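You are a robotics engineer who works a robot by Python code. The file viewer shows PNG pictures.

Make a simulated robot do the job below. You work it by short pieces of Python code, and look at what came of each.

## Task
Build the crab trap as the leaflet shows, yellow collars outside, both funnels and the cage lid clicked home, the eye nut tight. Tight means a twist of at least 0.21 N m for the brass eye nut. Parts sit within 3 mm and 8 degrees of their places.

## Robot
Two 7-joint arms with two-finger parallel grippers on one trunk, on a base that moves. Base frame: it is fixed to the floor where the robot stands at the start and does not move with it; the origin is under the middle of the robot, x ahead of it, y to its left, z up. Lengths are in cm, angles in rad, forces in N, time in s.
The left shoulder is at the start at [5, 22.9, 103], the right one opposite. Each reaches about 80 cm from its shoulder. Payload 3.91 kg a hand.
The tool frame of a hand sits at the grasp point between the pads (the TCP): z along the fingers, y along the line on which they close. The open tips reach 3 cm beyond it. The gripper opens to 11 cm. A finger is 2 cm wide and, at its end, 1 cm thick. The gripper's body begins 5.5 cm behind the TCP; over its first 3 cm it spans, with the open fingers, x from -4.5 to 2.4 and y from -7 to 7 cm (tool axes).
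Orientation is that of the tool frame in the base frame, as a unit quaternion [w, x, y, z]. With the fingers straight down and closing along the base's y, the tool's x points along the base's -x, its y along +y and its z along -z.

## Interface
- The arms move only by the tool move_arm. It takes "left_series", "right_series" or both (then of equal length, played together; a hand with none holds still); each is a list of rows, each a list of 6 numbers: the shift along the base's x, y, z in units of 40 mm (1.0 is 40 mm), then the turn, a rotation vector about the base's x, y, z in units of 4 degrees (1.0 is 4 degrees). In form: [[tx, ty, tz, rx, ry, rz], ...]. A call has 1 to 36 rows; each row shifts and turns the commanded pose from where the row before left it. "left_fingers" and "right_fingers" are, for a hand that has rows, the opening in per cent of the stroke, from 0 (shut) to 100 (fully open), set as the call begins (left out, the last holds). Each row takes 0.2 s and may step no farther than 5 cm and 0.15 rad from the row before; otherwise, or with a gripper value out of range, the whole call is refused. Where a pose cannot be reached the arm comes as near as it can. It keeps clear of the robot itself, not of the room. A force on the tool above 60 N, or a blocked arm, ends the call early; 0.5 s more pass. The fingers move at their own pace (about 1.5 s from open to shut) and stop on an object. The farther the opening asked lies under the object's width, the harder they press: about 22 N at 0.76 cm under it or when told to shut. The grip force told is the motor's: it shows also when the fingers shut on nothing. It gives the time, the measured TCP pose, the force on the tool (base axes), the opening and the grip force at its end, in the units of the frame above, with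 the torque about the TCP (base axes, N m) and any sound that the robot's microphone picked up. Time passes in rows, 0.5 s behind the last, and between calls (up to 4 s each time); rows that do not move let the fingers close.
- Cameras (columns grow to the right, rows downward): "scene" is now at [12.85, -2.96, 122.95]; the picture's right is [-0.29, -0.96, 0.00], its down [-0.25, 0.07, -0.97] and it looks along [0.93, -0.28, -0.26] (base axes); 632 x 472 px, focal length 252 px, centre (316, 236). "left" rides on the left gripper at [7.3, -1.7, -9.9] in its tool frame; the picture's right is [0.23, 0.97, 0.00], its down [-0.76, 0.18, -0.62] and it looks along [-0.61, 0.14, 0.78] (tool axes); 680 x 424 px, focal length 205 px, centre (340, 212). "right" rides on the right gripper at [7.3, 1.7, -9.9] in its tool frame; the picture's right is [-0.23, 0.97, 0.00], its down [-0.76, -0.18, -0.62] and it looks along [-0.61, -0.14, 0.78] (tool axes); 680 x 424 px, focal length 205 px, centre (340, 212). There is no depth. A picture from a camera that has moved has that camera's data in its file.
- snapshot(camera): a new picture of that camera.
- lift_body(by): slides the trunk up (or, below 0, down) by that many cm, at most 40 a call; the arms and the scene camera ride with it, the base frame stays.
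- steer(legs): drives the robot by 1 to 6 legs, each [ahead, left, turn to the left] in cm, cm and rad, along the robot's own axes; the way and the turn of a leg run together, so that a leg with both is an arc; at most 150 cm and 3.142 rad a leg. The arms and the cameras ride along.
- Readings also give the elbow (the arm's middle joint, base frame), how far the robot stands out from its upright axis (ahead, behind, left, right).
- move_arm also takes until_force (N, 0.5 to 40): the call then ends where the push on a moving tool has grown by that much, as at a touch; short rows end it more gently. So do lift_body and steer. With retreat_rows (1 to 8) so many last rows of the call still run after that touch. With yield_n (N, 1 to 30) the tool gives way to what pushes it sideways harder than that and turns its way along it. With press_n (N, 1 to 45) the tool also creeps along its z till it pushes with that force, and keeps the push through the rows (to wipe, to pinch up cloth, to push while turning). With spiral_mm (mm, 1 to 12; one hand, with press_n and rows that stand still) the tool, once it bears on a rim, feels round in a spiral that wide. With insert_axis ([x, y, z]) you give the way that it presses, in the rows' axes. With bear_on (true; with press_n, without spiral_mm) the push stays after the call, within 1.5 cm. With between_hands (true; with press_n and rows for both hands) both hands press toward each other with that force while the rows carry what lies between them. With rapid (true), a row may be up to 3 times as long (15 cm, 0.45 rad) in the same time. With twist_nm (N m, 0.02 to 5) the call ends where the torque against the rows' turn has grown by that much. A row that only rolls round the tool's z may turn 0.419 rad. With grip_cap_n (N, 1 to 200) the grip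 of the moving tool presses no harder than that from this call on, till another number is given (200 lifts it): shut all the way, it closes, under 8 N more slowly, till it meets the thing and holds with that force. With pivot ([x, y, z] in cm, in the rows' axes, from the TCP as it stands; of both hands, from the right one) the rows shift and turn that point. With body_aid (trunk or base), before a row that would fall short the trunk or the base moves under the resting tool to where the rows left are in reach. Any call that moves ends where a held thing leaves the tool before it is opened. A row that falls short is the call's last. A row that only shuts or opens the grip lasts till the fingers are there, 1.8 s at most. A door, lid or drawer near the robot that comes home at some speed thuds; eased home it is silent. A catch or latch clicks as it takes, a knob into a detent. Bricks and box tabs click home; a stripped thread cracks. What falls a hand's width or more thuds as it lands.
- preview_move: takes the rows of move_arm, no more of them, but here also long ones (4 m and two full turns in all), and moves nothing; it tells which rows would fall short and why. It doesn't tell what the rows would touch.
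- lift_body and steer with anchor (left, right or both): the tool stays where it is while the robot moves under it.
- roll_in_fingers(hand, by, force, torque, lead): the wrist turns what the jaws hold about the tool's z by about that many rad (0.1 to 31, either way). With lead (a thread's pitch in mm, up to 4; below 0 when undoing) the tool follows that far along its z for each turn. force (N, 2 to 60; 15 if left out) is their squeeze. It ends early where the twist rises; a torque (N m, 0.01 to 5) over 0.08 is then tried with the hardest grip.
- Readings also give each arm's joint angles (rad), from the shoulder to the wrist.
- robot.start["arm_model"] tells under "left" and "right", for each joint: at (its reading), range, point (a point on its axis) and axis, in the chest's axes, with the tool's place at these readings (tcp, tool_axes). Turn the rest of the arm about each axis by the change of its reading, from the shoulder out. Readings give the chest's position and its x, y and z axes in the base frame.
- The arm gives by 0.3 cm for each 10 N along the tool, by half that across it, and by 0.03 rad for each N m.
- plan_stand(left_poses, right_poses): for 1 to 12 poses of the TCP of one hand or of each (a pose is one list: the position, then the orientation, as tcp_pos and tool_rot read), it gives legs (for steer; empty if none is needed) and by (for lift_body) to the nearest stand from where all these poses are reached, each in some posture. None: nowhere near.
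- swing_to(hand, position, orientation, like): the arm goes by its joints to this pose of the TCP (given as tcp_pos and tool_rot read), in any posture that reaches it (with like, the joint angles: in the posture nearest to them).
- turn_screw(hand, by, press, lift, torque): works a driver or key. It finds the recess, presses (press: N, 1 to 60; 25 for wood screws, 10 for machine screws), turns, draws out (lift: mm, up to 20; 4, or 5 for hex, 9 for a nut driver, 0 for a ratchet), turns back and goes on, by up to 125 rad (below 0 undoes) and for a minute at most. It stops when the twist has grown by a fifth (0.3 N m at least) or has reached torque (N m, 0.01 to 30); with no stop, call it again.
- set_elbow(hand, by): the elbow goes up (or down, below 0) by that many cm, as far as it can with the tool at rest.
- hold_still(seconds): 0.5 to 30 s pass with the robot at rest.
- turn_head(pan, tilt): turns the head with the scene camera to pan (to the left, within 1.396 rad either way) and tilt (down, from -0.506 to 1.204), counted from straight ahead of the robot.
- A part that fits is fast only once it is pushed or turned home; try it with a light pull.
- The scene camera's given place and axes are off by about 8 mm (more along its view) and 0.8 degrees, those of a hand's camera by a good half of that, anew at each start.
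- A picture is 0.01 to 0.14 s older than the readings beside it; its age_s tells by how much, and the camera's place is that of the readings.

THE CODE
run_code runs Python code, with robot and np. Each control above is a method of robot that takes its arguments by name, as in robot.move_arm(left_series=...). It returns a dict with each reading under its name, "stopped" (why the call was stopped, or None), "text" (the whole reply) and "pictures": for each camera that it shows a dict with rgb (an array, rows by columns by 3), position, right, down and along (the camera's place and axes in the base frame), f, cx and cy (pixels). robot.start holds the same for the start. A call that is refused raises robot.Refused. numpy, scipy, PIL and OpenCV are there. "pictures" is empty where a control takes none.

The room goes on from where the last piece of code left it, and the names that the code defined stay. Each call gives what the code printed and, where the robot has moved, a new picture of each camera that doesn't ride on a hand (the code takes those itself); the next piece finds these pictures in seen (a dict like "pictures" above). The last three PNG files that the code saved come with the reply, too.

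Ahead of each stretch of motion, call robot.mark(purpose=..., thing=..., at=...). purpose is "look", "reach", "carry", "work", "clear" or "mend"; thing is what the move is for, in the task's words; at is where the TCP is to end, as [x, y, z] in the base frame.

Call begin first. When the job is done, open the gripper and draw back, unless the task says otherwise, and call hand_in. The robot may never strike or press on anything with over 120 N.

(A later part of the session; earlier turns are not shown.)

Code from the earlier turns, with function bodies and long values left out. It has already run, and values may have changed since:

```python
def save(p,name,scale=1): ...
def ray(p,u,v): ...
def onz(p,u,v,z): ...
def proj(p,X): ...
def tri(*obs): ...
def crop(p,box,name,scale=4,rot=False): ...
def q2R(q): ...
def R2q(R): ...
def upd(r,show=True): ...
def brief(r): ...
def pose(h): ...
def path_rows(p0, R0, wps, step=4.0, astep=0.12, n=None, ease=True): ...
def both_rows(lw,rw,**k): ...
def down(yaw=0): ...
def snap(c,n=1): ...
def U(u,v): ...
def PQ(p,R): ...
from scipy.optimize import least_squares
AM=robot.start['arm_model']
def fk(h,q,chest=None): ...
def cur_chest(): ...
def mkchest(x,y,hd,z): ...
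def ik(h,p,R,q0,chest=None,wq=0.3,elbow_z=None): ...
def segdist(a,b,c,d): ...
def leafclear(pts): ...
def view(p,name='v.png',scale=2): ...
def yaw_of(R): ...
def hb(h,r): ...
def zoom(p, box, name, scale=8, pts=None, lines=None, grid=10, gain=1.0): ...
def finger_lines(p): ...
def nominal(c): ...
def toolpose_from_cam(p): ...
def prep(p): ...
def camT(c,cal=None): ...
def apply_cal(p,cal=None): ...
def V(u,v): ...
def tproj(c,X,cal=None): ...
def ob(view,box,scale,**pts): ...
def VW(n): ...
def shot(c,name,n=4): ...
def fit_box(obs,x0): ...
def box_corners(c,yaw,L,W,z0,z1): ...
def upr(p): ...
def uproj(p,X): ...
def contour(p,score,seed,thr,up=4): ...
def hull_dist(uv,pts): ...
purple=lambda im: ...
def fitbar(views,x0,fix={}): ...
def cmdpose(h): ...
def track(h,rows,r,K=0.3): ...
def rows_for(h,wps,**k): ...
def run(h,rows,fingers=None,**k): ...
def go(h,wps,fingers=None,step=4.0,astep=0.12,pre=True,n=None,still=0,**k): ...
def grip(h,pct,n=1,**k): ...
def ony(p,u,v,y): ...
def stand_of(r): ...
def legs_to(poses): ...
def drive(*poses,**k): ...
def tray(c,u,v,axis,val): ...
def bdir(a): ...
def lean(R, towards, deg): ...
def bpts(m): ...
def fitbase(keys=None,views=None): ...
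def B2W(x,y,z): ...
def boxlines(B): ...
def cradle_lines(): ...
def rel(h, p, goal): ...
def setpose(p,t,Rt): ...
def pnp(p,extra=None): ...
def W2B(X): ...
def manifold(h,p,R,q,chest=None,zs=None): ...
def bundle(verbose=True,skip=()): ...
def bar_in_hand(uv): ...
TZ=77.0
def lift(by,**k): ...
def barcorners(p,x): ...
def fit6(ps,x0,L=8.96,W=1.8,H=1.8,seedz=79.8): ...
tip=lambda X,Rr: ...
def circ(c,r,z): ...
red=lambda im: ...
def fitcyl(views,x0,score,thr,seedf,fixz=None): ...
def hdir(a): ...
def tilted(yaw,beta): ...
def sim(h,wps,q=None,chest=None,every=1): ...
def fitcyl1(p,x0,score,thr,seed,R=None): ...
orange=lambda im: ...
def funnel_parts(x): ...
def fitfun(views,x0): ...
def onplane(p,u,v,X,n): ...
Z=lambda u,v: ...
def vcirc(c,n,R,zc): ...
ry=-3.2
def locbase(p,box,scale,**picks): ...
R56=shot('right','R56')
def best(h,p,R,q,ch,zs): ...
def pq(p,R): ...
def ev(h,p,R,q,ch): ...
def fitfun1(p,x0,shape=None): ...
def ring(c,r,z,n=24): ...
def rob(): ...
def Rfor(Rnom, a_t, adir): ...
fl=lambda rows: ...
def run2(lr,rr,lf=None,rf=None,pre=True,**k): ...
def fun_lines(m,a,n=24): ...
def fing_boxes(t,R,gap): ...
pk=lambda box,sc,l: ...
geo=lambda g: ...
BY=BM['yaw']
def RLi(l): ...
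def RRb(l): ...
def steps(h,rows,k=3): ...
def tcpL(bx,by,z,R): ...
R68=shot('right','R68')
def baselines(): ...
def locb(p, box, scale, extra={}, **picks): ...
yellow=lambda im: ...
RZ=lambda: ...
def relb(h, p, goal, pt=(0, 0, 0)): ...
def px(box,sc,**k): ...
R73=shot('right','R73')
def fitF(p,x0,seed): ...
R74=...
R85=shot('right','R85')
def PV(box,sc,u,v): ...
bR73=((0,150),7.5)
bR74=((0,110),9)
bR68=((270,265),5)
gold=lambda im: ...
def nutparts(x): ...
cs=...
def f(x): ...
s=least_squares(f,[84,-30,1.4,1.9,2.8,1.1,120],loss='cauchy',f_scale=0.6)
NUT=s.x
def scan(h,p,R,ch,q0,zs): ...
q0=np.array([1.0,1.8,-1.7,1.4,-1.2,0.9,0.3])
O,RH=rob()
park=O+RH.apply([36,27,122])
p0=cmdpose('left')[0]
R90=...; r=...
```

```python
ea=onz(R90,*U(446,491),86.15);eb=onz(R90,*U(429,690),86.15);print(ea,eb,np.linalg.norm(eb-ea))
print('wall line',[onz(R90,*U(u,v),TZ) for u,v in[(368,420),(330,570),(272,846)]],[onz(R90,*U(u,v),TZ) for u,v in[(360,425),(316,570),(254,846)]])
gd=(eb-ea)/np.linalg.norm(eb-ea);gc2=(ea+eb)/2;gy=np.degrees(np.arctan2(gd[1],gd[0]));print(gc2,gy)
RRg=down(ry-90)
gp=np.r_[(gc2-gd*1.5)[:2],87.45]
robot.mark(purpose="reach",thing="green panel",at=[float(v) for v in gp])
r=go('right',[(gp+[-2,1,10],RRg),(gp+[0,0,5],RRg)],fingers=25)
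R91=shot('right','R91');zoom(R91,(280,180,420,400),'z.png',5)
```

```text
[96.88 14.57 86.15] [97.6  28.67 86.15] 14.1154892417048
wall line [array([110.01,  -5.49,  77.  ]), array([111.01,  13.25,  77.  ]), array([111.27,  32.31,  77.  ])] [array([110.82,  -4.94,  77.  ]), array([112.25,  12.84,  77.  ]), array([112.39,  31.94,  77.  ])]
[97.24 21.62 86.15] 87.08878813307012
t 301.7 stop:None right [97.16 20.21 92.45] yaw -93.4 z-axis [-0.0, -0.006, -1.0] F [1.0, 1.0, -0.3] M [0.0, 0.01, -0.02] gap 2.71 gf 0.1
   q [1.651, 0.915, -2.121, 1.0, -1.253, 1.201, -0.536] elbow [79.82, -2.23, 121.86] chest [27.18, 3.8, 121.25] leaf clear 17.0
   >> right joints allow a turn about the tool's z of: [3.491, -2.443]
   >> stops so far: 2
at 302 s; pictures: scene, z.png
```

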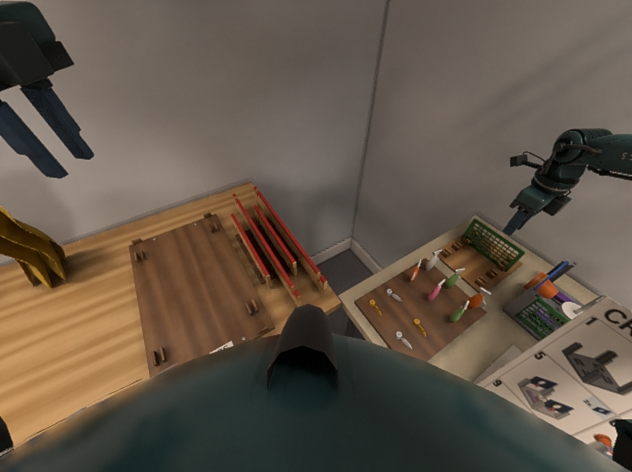

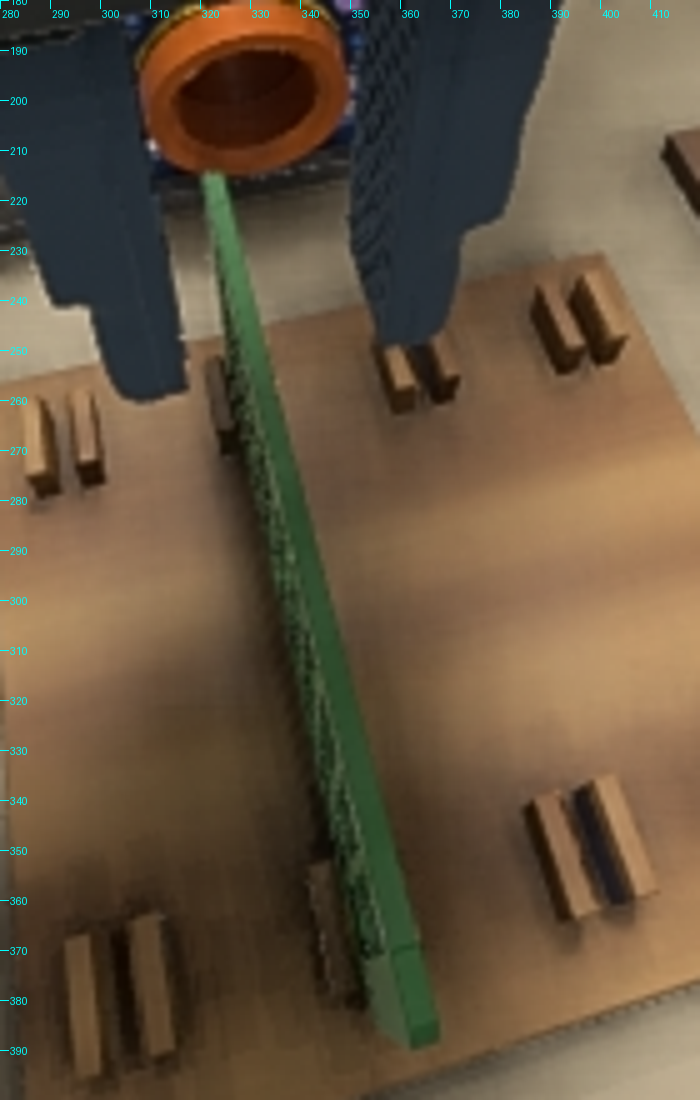

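```python
ea=onz(R91,*PV((280,180),5,212,174),86.15);eb=onz(R91,*PV((280,180),5,425,1044),86.1);print(ea,eb,np.linalg.norm(eb-ea))
gd=(eb-ea);gd[2]=0;gd/=np.linalg.norm(gd);gc2=(ea+eb)/2;gy=np.degrees(np.arctan2(gd[1],gd[0]));print(gc2,gy,yaw_of(R91['R']))
gp=np.r_[(gc2-gd*1.5)[:2],87.45]
robot.mark(purpose="reach",thing="green panel",at=[float(v) for v in gp])
g=rel('right',R91,gp);Rc_=down(gy-180)*R91['R'].inv()*cmdpose('right')[1]
r=go('right',[(g+[0,0,3],Rc_),(g,Rc_)],step=1.3)
r=grip('right',0)
R92=shot('right','R92')
if 0.2<r['right_finger_gap']<0.5:
    p0=cmdpose('right')[0]
    robot.mark(purpose="carry",thing="green panel",at=[float(v) for v in B2W(8,-1.5,97.4)])
    Rs=down(BY-90)
    r=go('right',[(p0+[0,0,3],None),(p0+[0.3,-0.5,10.5],None),(p0+[3.5,-4,11.7],Rs),(B2W(8,-1.5,98.8),Rs),(B2W(8,-1.5,97.3),Rs)],step=3)
    R93=shot('right','R93');view(R93,'r93.png')
    zoom(R93,(330,290,570,424),'z.png',5.6,gain=1.2)
    zoom(R93,(300,190,480,340),'z2.png',7,gain=1.2)
```

```text
[96.97 14.54 86.15] [97.72 28.64 86.1 ] 14.124508072398916
[97.35 21.59 86.12] 86.94957086607927 -93.48249167802726
t 303.1 stop:None right [97.29 20.38 87.3 ] yaw -93.2 z-axis [0.001, -0.004, -1.0] F [-0.1, 0.3, 0.2] M [-0.01, 0.0, 0.0] gap 2.71 gf 0.1
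   q [1.513, 0.855, -2.094, 0.89, -1.223, 1.117, -0.59] elbow [79.26, -0.26, 118.91] chest [27.18, 3.81, 121.25] leaf clear 14.0
   >> right joints allow a turn about the tool's z of: [3.665, -2.443]
   >> stops so far: 2
t 303.9 stop:None right [97.25 20.38 87.3 ] yaw -92.9 z-axis [0.006, 0.003, -1.0] F [-1.2, 0.2, -0.6] M [0.02, 0.0, 0.02] gap 0.3 gf 22.2
   q [1.515, 0.864, -2.096, 0.906, -1.229, 1.105, -0.583] elbow [79.21, -0.73, 119.0] chest [27.18, 3.81, 121.25] leaf clear 14.0
   >> right joints allow a turn about the tool's z of: [3.665, -2.443]
   >> stops so far: 2
t 307.1 stop:None right [102.12  -1.94  97.32] yaw -93.5 z-axis [-0.003, 0.003, -1.0] F [1.5, -0.7, -0.2] M [-0.01, -0.02, -0.01] gap 0.3 gf 22.4
   q [1.868, 1.435, -2.107, 1.126, -1.424, 1.372, -0.883] elbow [77.03, -17.63, 121.95] chest [27.19, 3.81, 121.24] leaf clear 18.1
   >> right joints allow a turn about the tool's z of: [3.84, -2.094]
   >> stops so far: 2
at 307 s; pictures: scene, r93.png, z.png, z2.png
```

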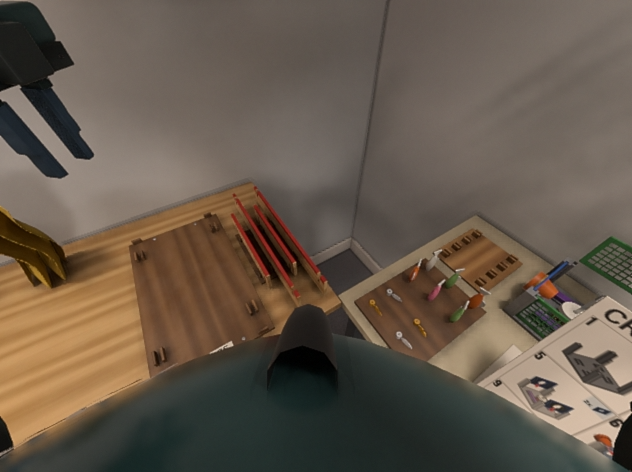

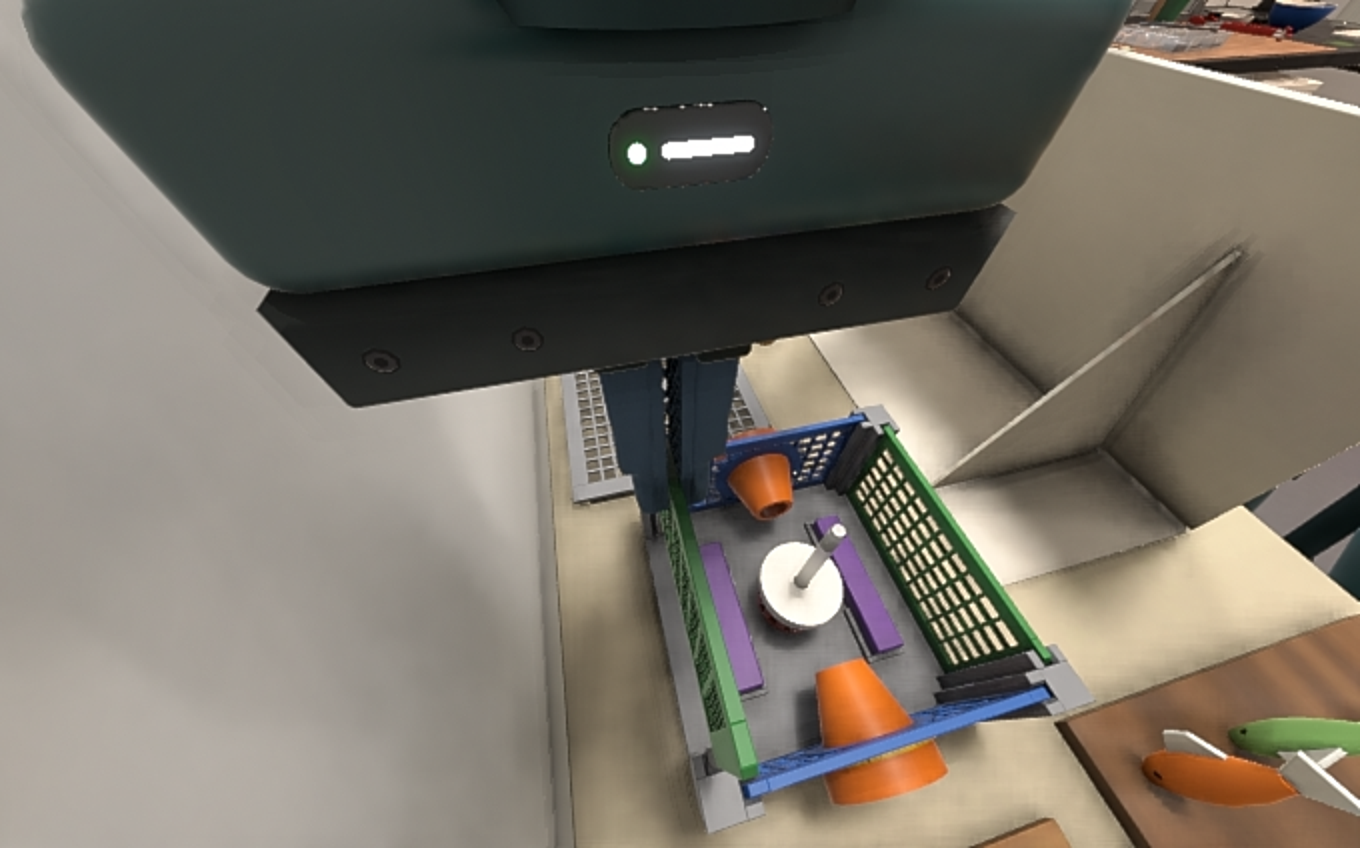

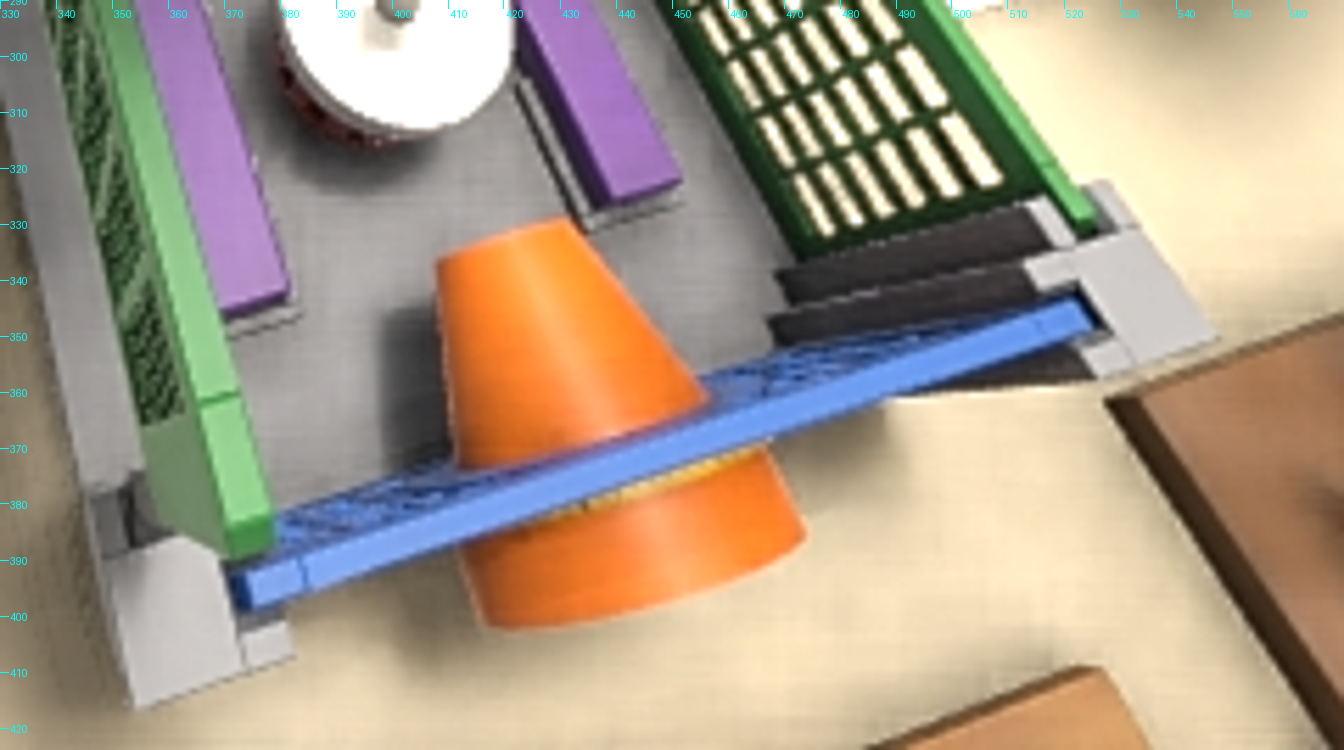

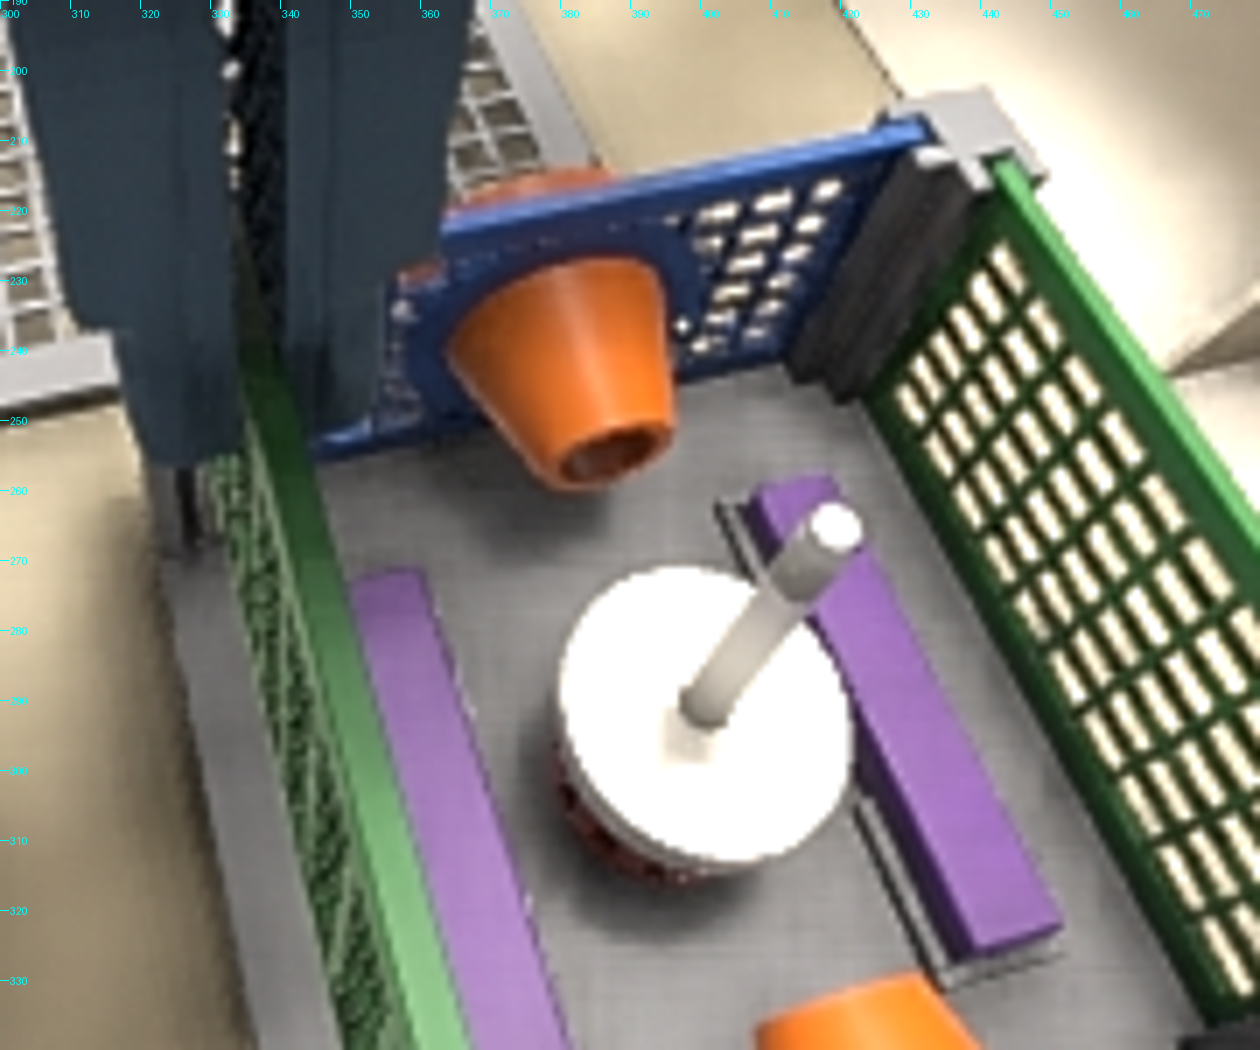

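```python
bA=((330,290),5.6);bB=((300,190),7)
pk_=dict(px(*bA,pBLo=(134,709),pBLa=(88,496),pBLb=(297,656),pFLo=(1219,336),pFLa=(1108,179),pFLb=(1102,379),cBL2=(301,313)),**px(*bB,rodt=(835,525),pFRo=(984,86),pFRa=(1047,175),pFRb=(885,103),cFL1=(945,993),cFL2=(1062,953),cFR1=(716,503)))
locb(R93,(0,0),1,**pk_)
zt_=87.3-86.15
for nm,bx_,(u,v),z in[('top near a',bA,(230,560),zt_+0.2),('top near b',bA,(275,547),zt_+0.2),('bottom near',bA,(165,532),zt_+8.25),('bottom mid',bA,(140,425),zt_+8.4),('bottom mid2',bA,(47,10),zt_+8.4),('bottom far',bB,(204,470),zt_+8.4)]:
    X=tray('right',bx_[0][0]+u/bx_[1],bx_[0][1]+v/bx_[1],2,z);print(nm,X,'base',R93['tb']+R93['Rb'].apply(X))
print('panel dir',R93['Rb'].apply([1,0,0]),R93['Rb'].apply([0,0,1]))
```

```text
tool in base [ 7.84 -1.5  97.35] shift [-0.15 -0.03  0.05] turn [-0.12  0.09 -0.15] {'pBLo': [-0.1, 0.3], 'pBLa': [0.4, -0.1], 'pBLb': [-0.3, -0.1], 'pFLo': [0.4, 0.2], 'pFLa': [-0.3, -0.1], 'pFLb': [-0.6, 0.1], 'cBL2': [0.4, 0.4], 'rodt': [0.1, -0.1], 'pFRo': [0.3, -0.2], 'pFRa': [0.4, -0.3], 'pFRb': [-0.5, 0.3], 'cFL1': [-0.5, -0.5], 'cFL2': [0.4, -0.0], 'cFR1': [0.1, -0.3]}
top near a [8.45 0.21 1.35] base [ 8.06  6.95 96.01]
top near b [ 8.45 -0.15  1.35] base [ 7.69  6.96 96.01]
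bottom near [8.55 0.15 9.4 ] base [ 7.95  7.07 87.96]
bottom mid [7.38 0.15 9.55] base [ 7.94  5.9  87.81]
bottom mid2 [1.59 0.12 9.55] base [ 7.9   0.11 87.8 ]
bottom far [-2.12  0.26  9.55] base [ 8.04 -3.6  87.79]
panel dir [0. 1. 0.] [-0.01  0.   -1.  ]
at 307 s; pictures: none, as the robot has not moved
```

```python
d=RZ().apply([0.21,0.02,0])
robot.mark(purpose="carry",thing="green panel",at=[float(v) for v in B2W(8,-1.5,87.5)])
rows=[[d[0]/4,d[1]/4,-0.3/4,0,0,0]]+[[0,0,-0.3/4,0,0,0]]*5+[[0,0,-0.5/4,0,0,0]]*14+[[0,0,-0.2/4,0,0,0]]*8
r=run('right',rows,None,until_force=6)
R94=shot('right','R94'); view(R94,'r94.png')
```

```text
t 313.2 stop:stopped in row 28 (right hand): the force on the tool changed by as much as was asked; the commanded pose now lies on the row's line, as far along as the tool got right [102.31  -1.88  87.38] yaw -93.5 z-axis [-0.006, 0.003, -1.0] F [0.6, 3.3, -0.2] M [-0.03, 0.0, -0.03] gap 0.3 gf 22.0
   q [1.546, 1.312, -2.142, 0.977, -1.208, 1.086, -0.97] elbow [78.41, -14.21, 120.06] chest [27.13, 3.76, 121.34] leaf clear 15.4
   >> right joints allow a turn about the tool's z of: [4.014, -1.92]
   >> stops so far: 2
   >> stopped in row 28 (right hand): the force on the tool changed by as much as was asked; the commanded pose now lies on the row's line, as far along as the tool got
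at 313 s; pictures: scene, r94.png
```

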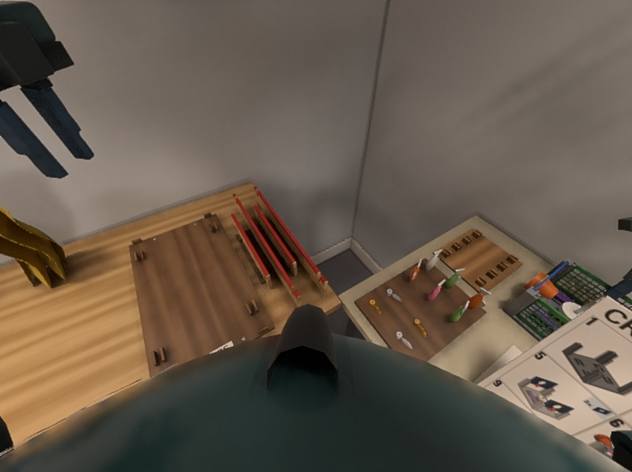

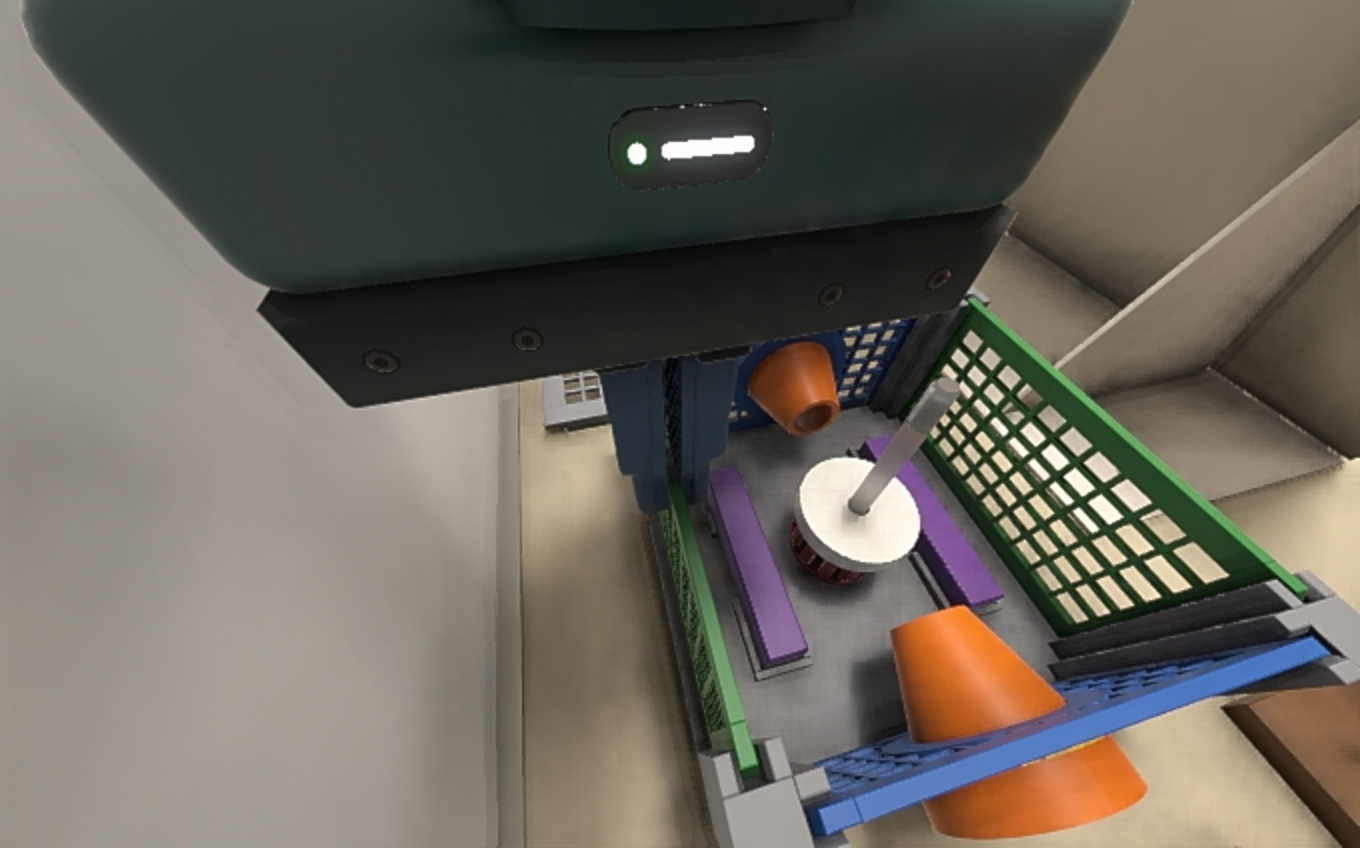

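```python
robot.mark(purpose="clear",thing="green panel",at=[102,-3,93])
r=run('right',[[0]*6]*2,25)
p0=cmdpose('right')[0]
boss=np.array([97.97,-20.58,79.3])
robot.mark(purpose="reach",thing="grey mesh roof",at=[97.97,-20.58,81.1])
rows=rows_for('right',[(p0+[0,0,4],None),(p0+[-1,-5,6.5],None),(boss+[0.5,3,13],None),(boss+[0,0,7],None)],step=3)
sim('right',steps('right',rows,4)+[(boss+[0,0,1.8],down(-93.4))])
print(robot.preview_move(right_series=fl(rows))['text'])
r=run('right',rows[:4]);r=run('right',rows[4:],45) if False else r
```

```text
t 314.1 stop:None right [102.29  -2.07  87.52] yaw -93.6 z-axis [-0.006, 0.003, -1.0] F [-1.2, 0.7, -0.3] M [0.01, 0.01, 0.01] gap 2.7 gf 0.1
   q [1.548, 1.318, -2.142, 0.983, -1.211, 1.086, -0.97] elbow [78.35, -14.18, 120.04] chest [27.14, 3.73, 121.34] leaf clear 15.4
   >> right joints allow a turn about the tool's z of: [4.014, -1.92]
   >> stops so far: 2
  sim [101.3  -6.9  93.9] err 0.00 0.0 [ 1.71  1.53 -2.02  1.15 -1.43  1.3  -0.95] elbow [ 75.83 -20.57 120.9 ] wrist [101.41  -6.96 112.9 ] clear 16.4
  sim [ 98.4 -17.8  92.3] err 0.00 0.0 [ 1.69  1.79 -2.    1.22 -1.48  1.28 -1.12] elbow [ 71.15 -26.83 119.95] wrist [ 98.51 -17.86 111.3 ] clear 14.2
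  sim [ 98.  -20.7  86.4] err 0.00 0.0 [ 1.66  1.73 -2.24  1.1  -1.29  1.06 -1.25] elbow [ 72.18 -25.69 119.82] wrist [ 98.1  -20.76 105.4 ] clear 12.5
  sim [ 97.97 -20.58  81.1 ] err 0.01 0.0 [ 1.44  1.55 -2.4   0.98 -0.9   0.82 -1.39] elbow [ 75.12 -21.69 119.62] wrist [ 97.96 -20.58 100.11] clear 11.9
every row is in reach
t 315.4 stop:None right [101.48  -6.97  93.96] yaw -93.5 z-axis [-0.004, 0.004, -1.0] F [-0.4, 0.1, -0.2] M [-0.01, 0.06, 0.04] gap 2.7 gf 0.1
   q [1.745, 1.539, -2.051, 1.147, -1.429, 1.293, -0.962] elbow [75.72, -20.32, 120.86] chest [27.14, 3.73, 121.34] leaf clear 16.4
   >> right joints allow a turn about the tool's z of: [3.84, -1.92]
   >> stops so far: 2
at 315 s; pictures: scene
```

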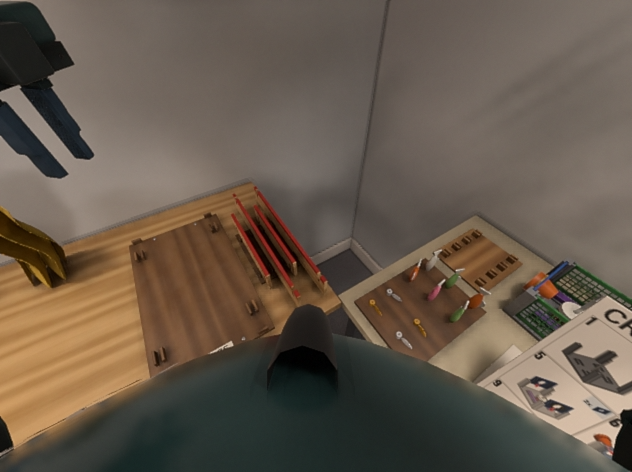

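```python
R95=shot('right','R95');view(R95,'r95.png')
r=run('right',rows[4:],45)
R96=shot('right','R96');view(R96,'r96.png')
```

```text
t 317.2 stop:None right [ 97.95 -20.72  86.45] yaw -93.4 z-axis [0.001, 0.001, -1.0] F [0.1, -0.2, -0.8] M [0.0, 0.04, -0.01] gap 4.88 gf 0.0
   q [1.67, 1.742, -2.244, 1.107, -1.304, 1.052, -1.248] elbow [72.1, -25.68, 120.01] chest [27.25, 3.77, 121.3] leaf clear 12.3
   >> right joints allow a turn about the tool's z of: [4.189, -1.745]
   >> stops so far: 2
at 317 s; pictures: scene, r95.png, r96.png
```

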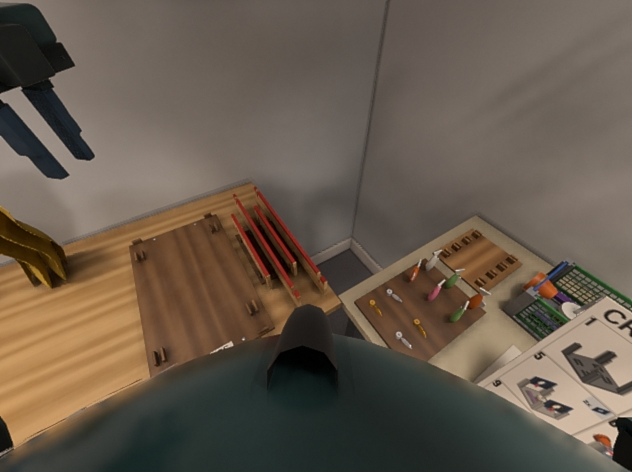

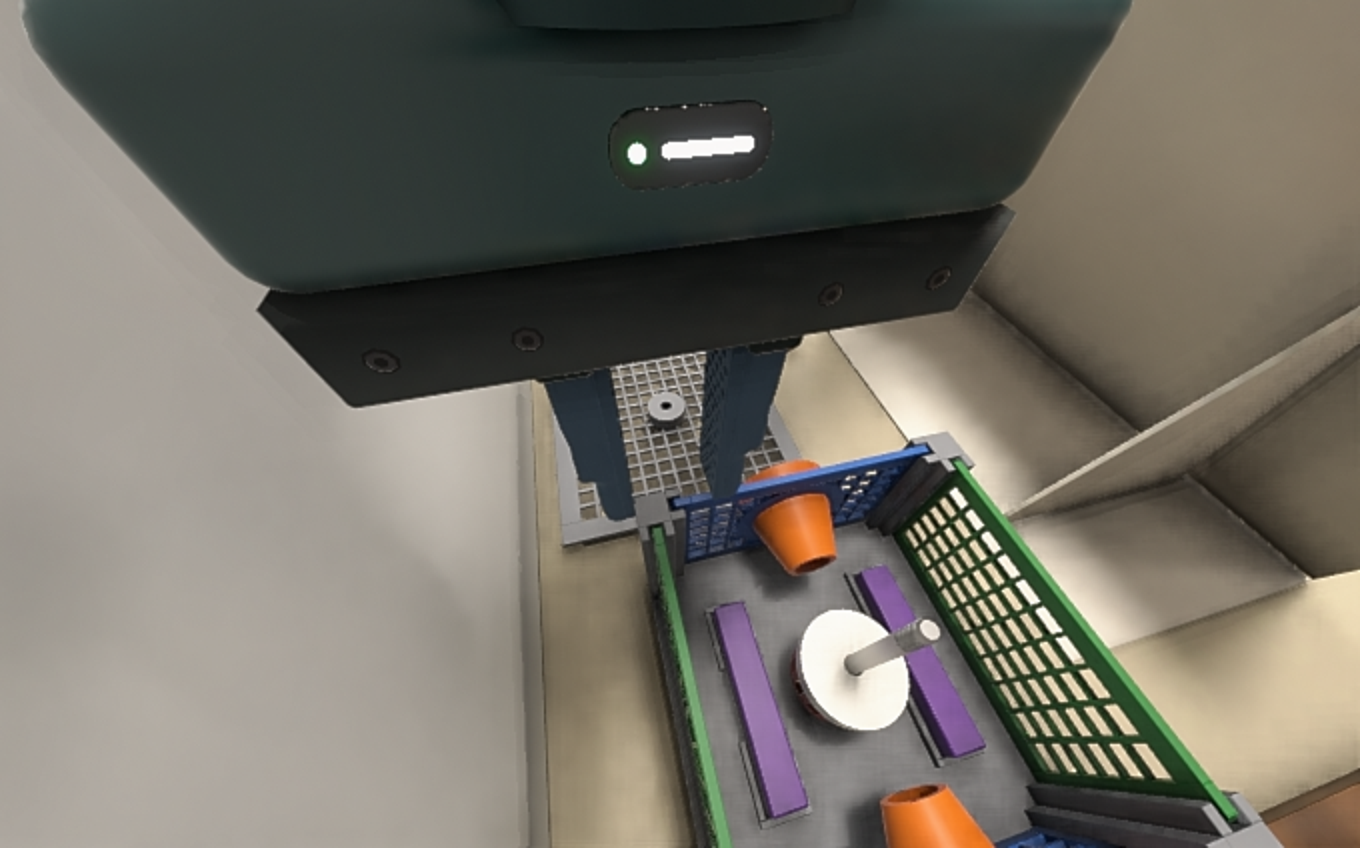

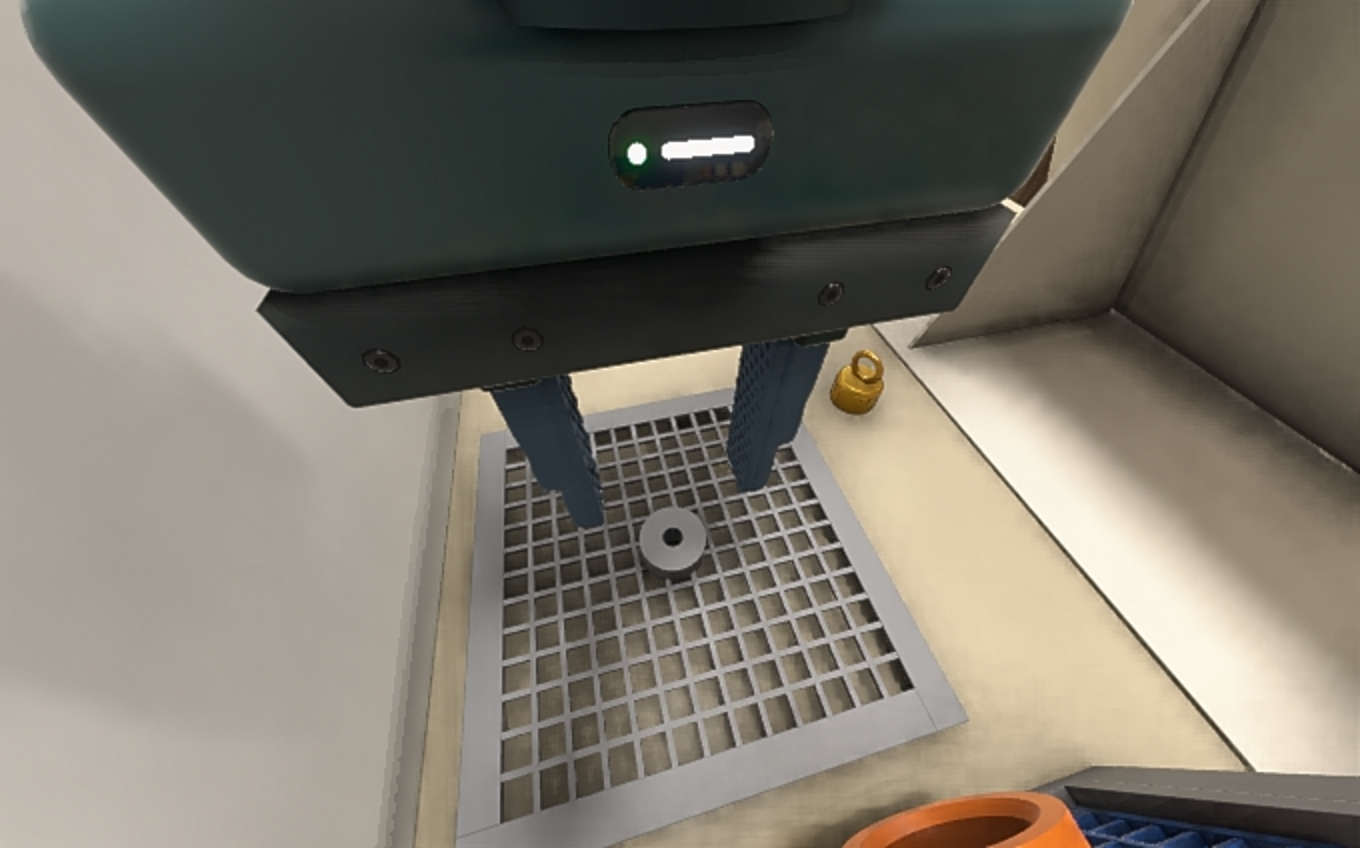

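```python
zoom(R96,(305,240,370,300),'z.png',14,lines=[ring(boss,1.52,79.3),ring(boss,0.5,79.3)])
cs_=[onz(R96,*U(u,v),78.0) for u,v in[(969,720),(481,436),(913,689),(501,824),(506,448)]];print(cs_)
print(np.degrees(np.arctan2(*(cs_[3]-cs_[2])[[1,0]])),np.degrees(np.arctan2(*(cs_[3]-cs_[4])[[1,0]]))-90,(cs_[0]+cs_[1])/2,(cs_[2]+cs_[4])/2,np.linalg.norm(cs_[0]-cs_[1])/2**.5)
zoom(R96,(405,165,455,215),'z2.png',16)
```

```text
[array([ 89.32, -10.96,  78.  ]), array([106.69, -30.01,  78.  ]), array([ 90.7, -12.4,  78. ]), array([106.09, -13.13,  78.  ]), array([105.35, -28.73,  78.  ])]
-2.7310773039306175 -2.714770432822192 [ 98.   -20.48  78.  ] [ 98.03 -20.56  78.  ] 18.225515628181782
at 317 s; pictures: z.png, z2.png
```

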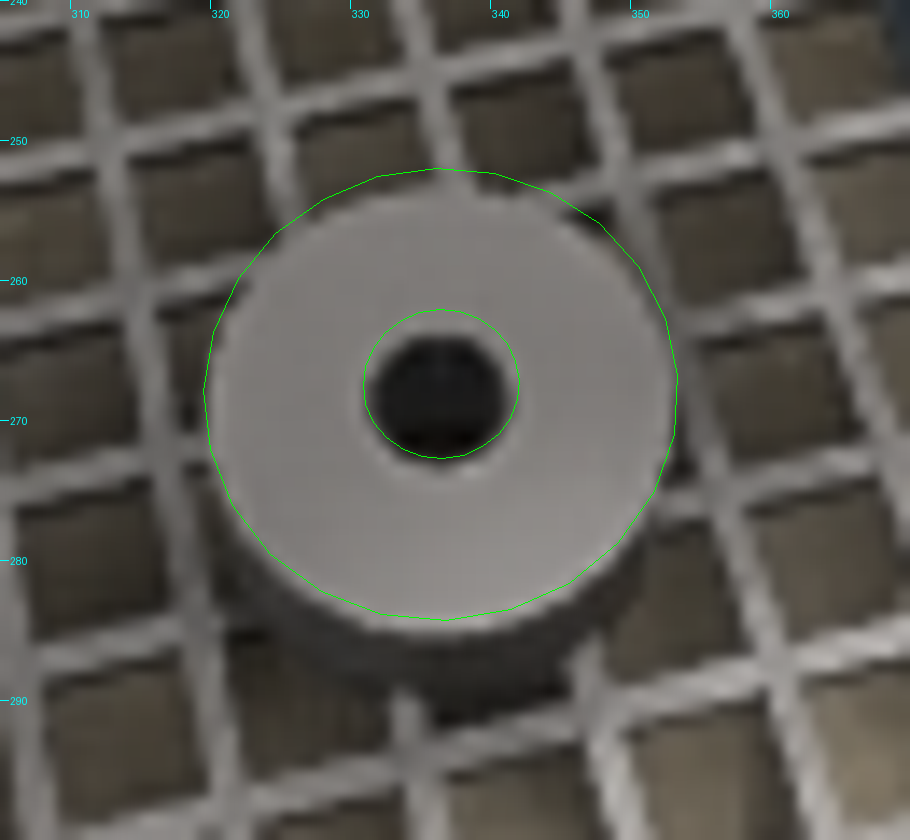

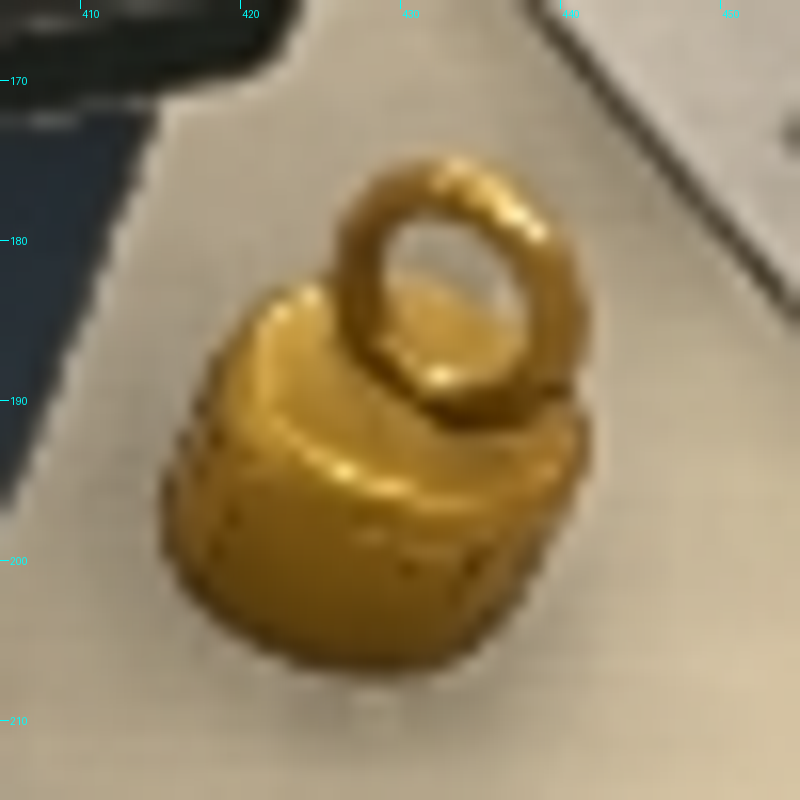

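```python
boss=onz(R96,*PV((305,240),14,441,401),79.3);print(boss)
gp=np.r_[boss[:2],81.12]
robot.mark(purpose="reach",thing="grey mesh roof",at=[float(v) for v in gp])
g=rel('right',R96,gp);Rc_=down(-2.72-90)*R96['R'].inv()*cmdpose('right')[1]
r=go('right',[(g+[0,0,2.5],Rc_),(g,Rc_)],fingers=38,step=1.2,until_force=4)
R97=shot('right','R97')
h_=R97['tcp'][2]-79.3
zoom(R97,(290,195,390,275),'z.png',10,lines=[ring(R97['tcp'],1.5,79.3),ring(R97['tcp'],0.45,79.3)],gain=1.3)
```

```text
[ 98.01 -20.46  79.3 ]
t 319.6 stop:None right [ 98.05 -20.27  81.25] yaw -93.0 z-axis [0.003, -0.0, -1.0] F [0.3, 0.3, -0.1] M [0.0, 0.0, 0.03] gap 4.24 gf 0.0
   q [1.548, 1.55, -2.513, 0.981, -0.894, 0.817, -1.403] elbow [75.15, -21.54, 119.58] chest [27.26, 3.77, 121.3] leaf clear 11.9
   >> right joints allow a turn about the tool's z of: [4.363, -1.571]
   >> stops so far: 2
at 320 s; pictures: scene, z.png
```

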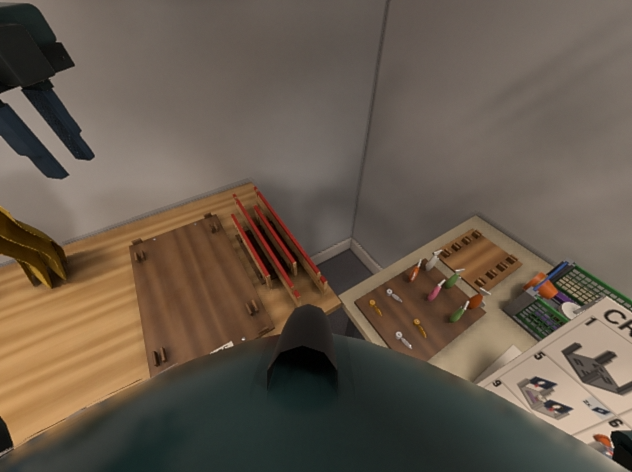

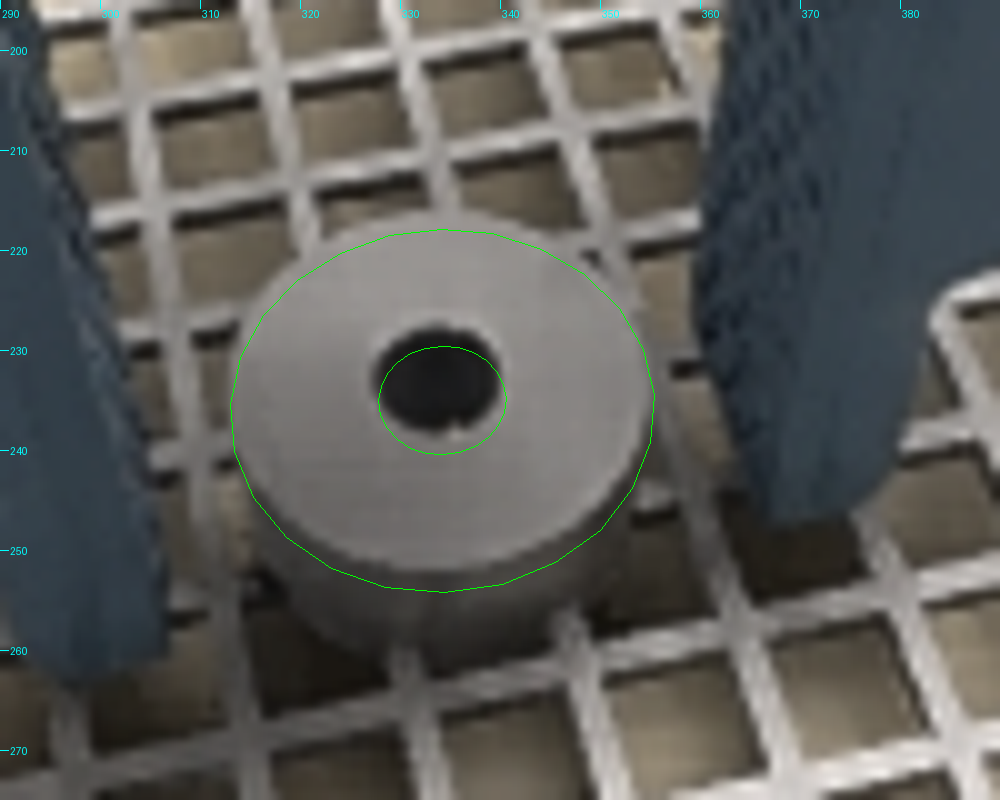

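```python
b2_=onz(R97,*PV((290,195),10,438,379),79.3);d=b2_-R97['tcp'];print(b2_,d)
r=run('right',[[d[0]/4,d[1]/4,-0.12/4,0,0,0]],None)
r=grip('right',0)
R98=shot('right','R98')
if 2.6<r['right_finger_gap']<3.2:
    p0=cmdpose('right')[0]
    robot.mark(purpose="carry",thing="grey mesh roof",at=[float(v) for v in B2W(0,0,94.2)])
    r=go('right',[(p0+[0,-0.5,2],None),(p0+[-0.3,-0.8,9],None),(p0+[-1,0,13.5],None)],step=2.5)
    R99=shot('right','R99');view(R99,'r99.png');view(R98,'r98.png')
```

```text
[ 98.07 -20.64  79.3 ] [-0.02 -0.17 -1.94]
t 320.1 stop:None right [ 98.   -20.48  80.99] yaw -93.0 z-axis [0.003, -0.0, -1.0] F [0.6, -0.5, 0.8] M [0.01, 0.03, -0.05] gap 4.22 gf 0.0
   q [1.539, 1.546, -2.519, 0.972, -0.873, 0.813, -1.415] elbow [75.38, -21.3, 119.7] chest [27.25, 3.78, 121.3] leaf clear 11.9
   >> right joints allow a turn about the tool's z of: [4.363, -1.571]
   >> stops so far: 2
t 320.9 stop:None right [ 97.96 -20.51  81.  ] yaw -92.6 z-axis [0.0, 0.0, -1.0] F [-0.5, -0.1, 1.1] M [0.07, -0.03, 0.05] gap 2.92 gf 22.1
   q [1.539, 1.548, -2.515, 0.976, -0.878, 0.815, -1.421] elbow [75.34, -21.47, 119.63] chest [27.25, 3.77, 121.29] leaf clear 11.9
   >> right joints allow a turn about the tool's z of: [4.363, -1.571]
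   >> stops so far: 2
t 322.7 stop:None right [ 96.94 -20.64  94.62] yaw -92.6 z-axis [0.0, 0.0, -1.0] F [0.1, 0.0, -1.4] M [0.0, 0.0, -0.04] gap 2.92 gf 21.7
   q [1.562, 1.887, -1.838, 1.288, -1.491, 1.307, -1.171] elbow [69.05, -28.94, 121.26] chest [27.15, 3.81, 121.81] leaf clear 15.3
   >> right joints allow a turn about the tool's z of: [4.189, -1.745]
   >> stops so far: 2
at 323 s; pictures: scene, r99.png, r98.png
```

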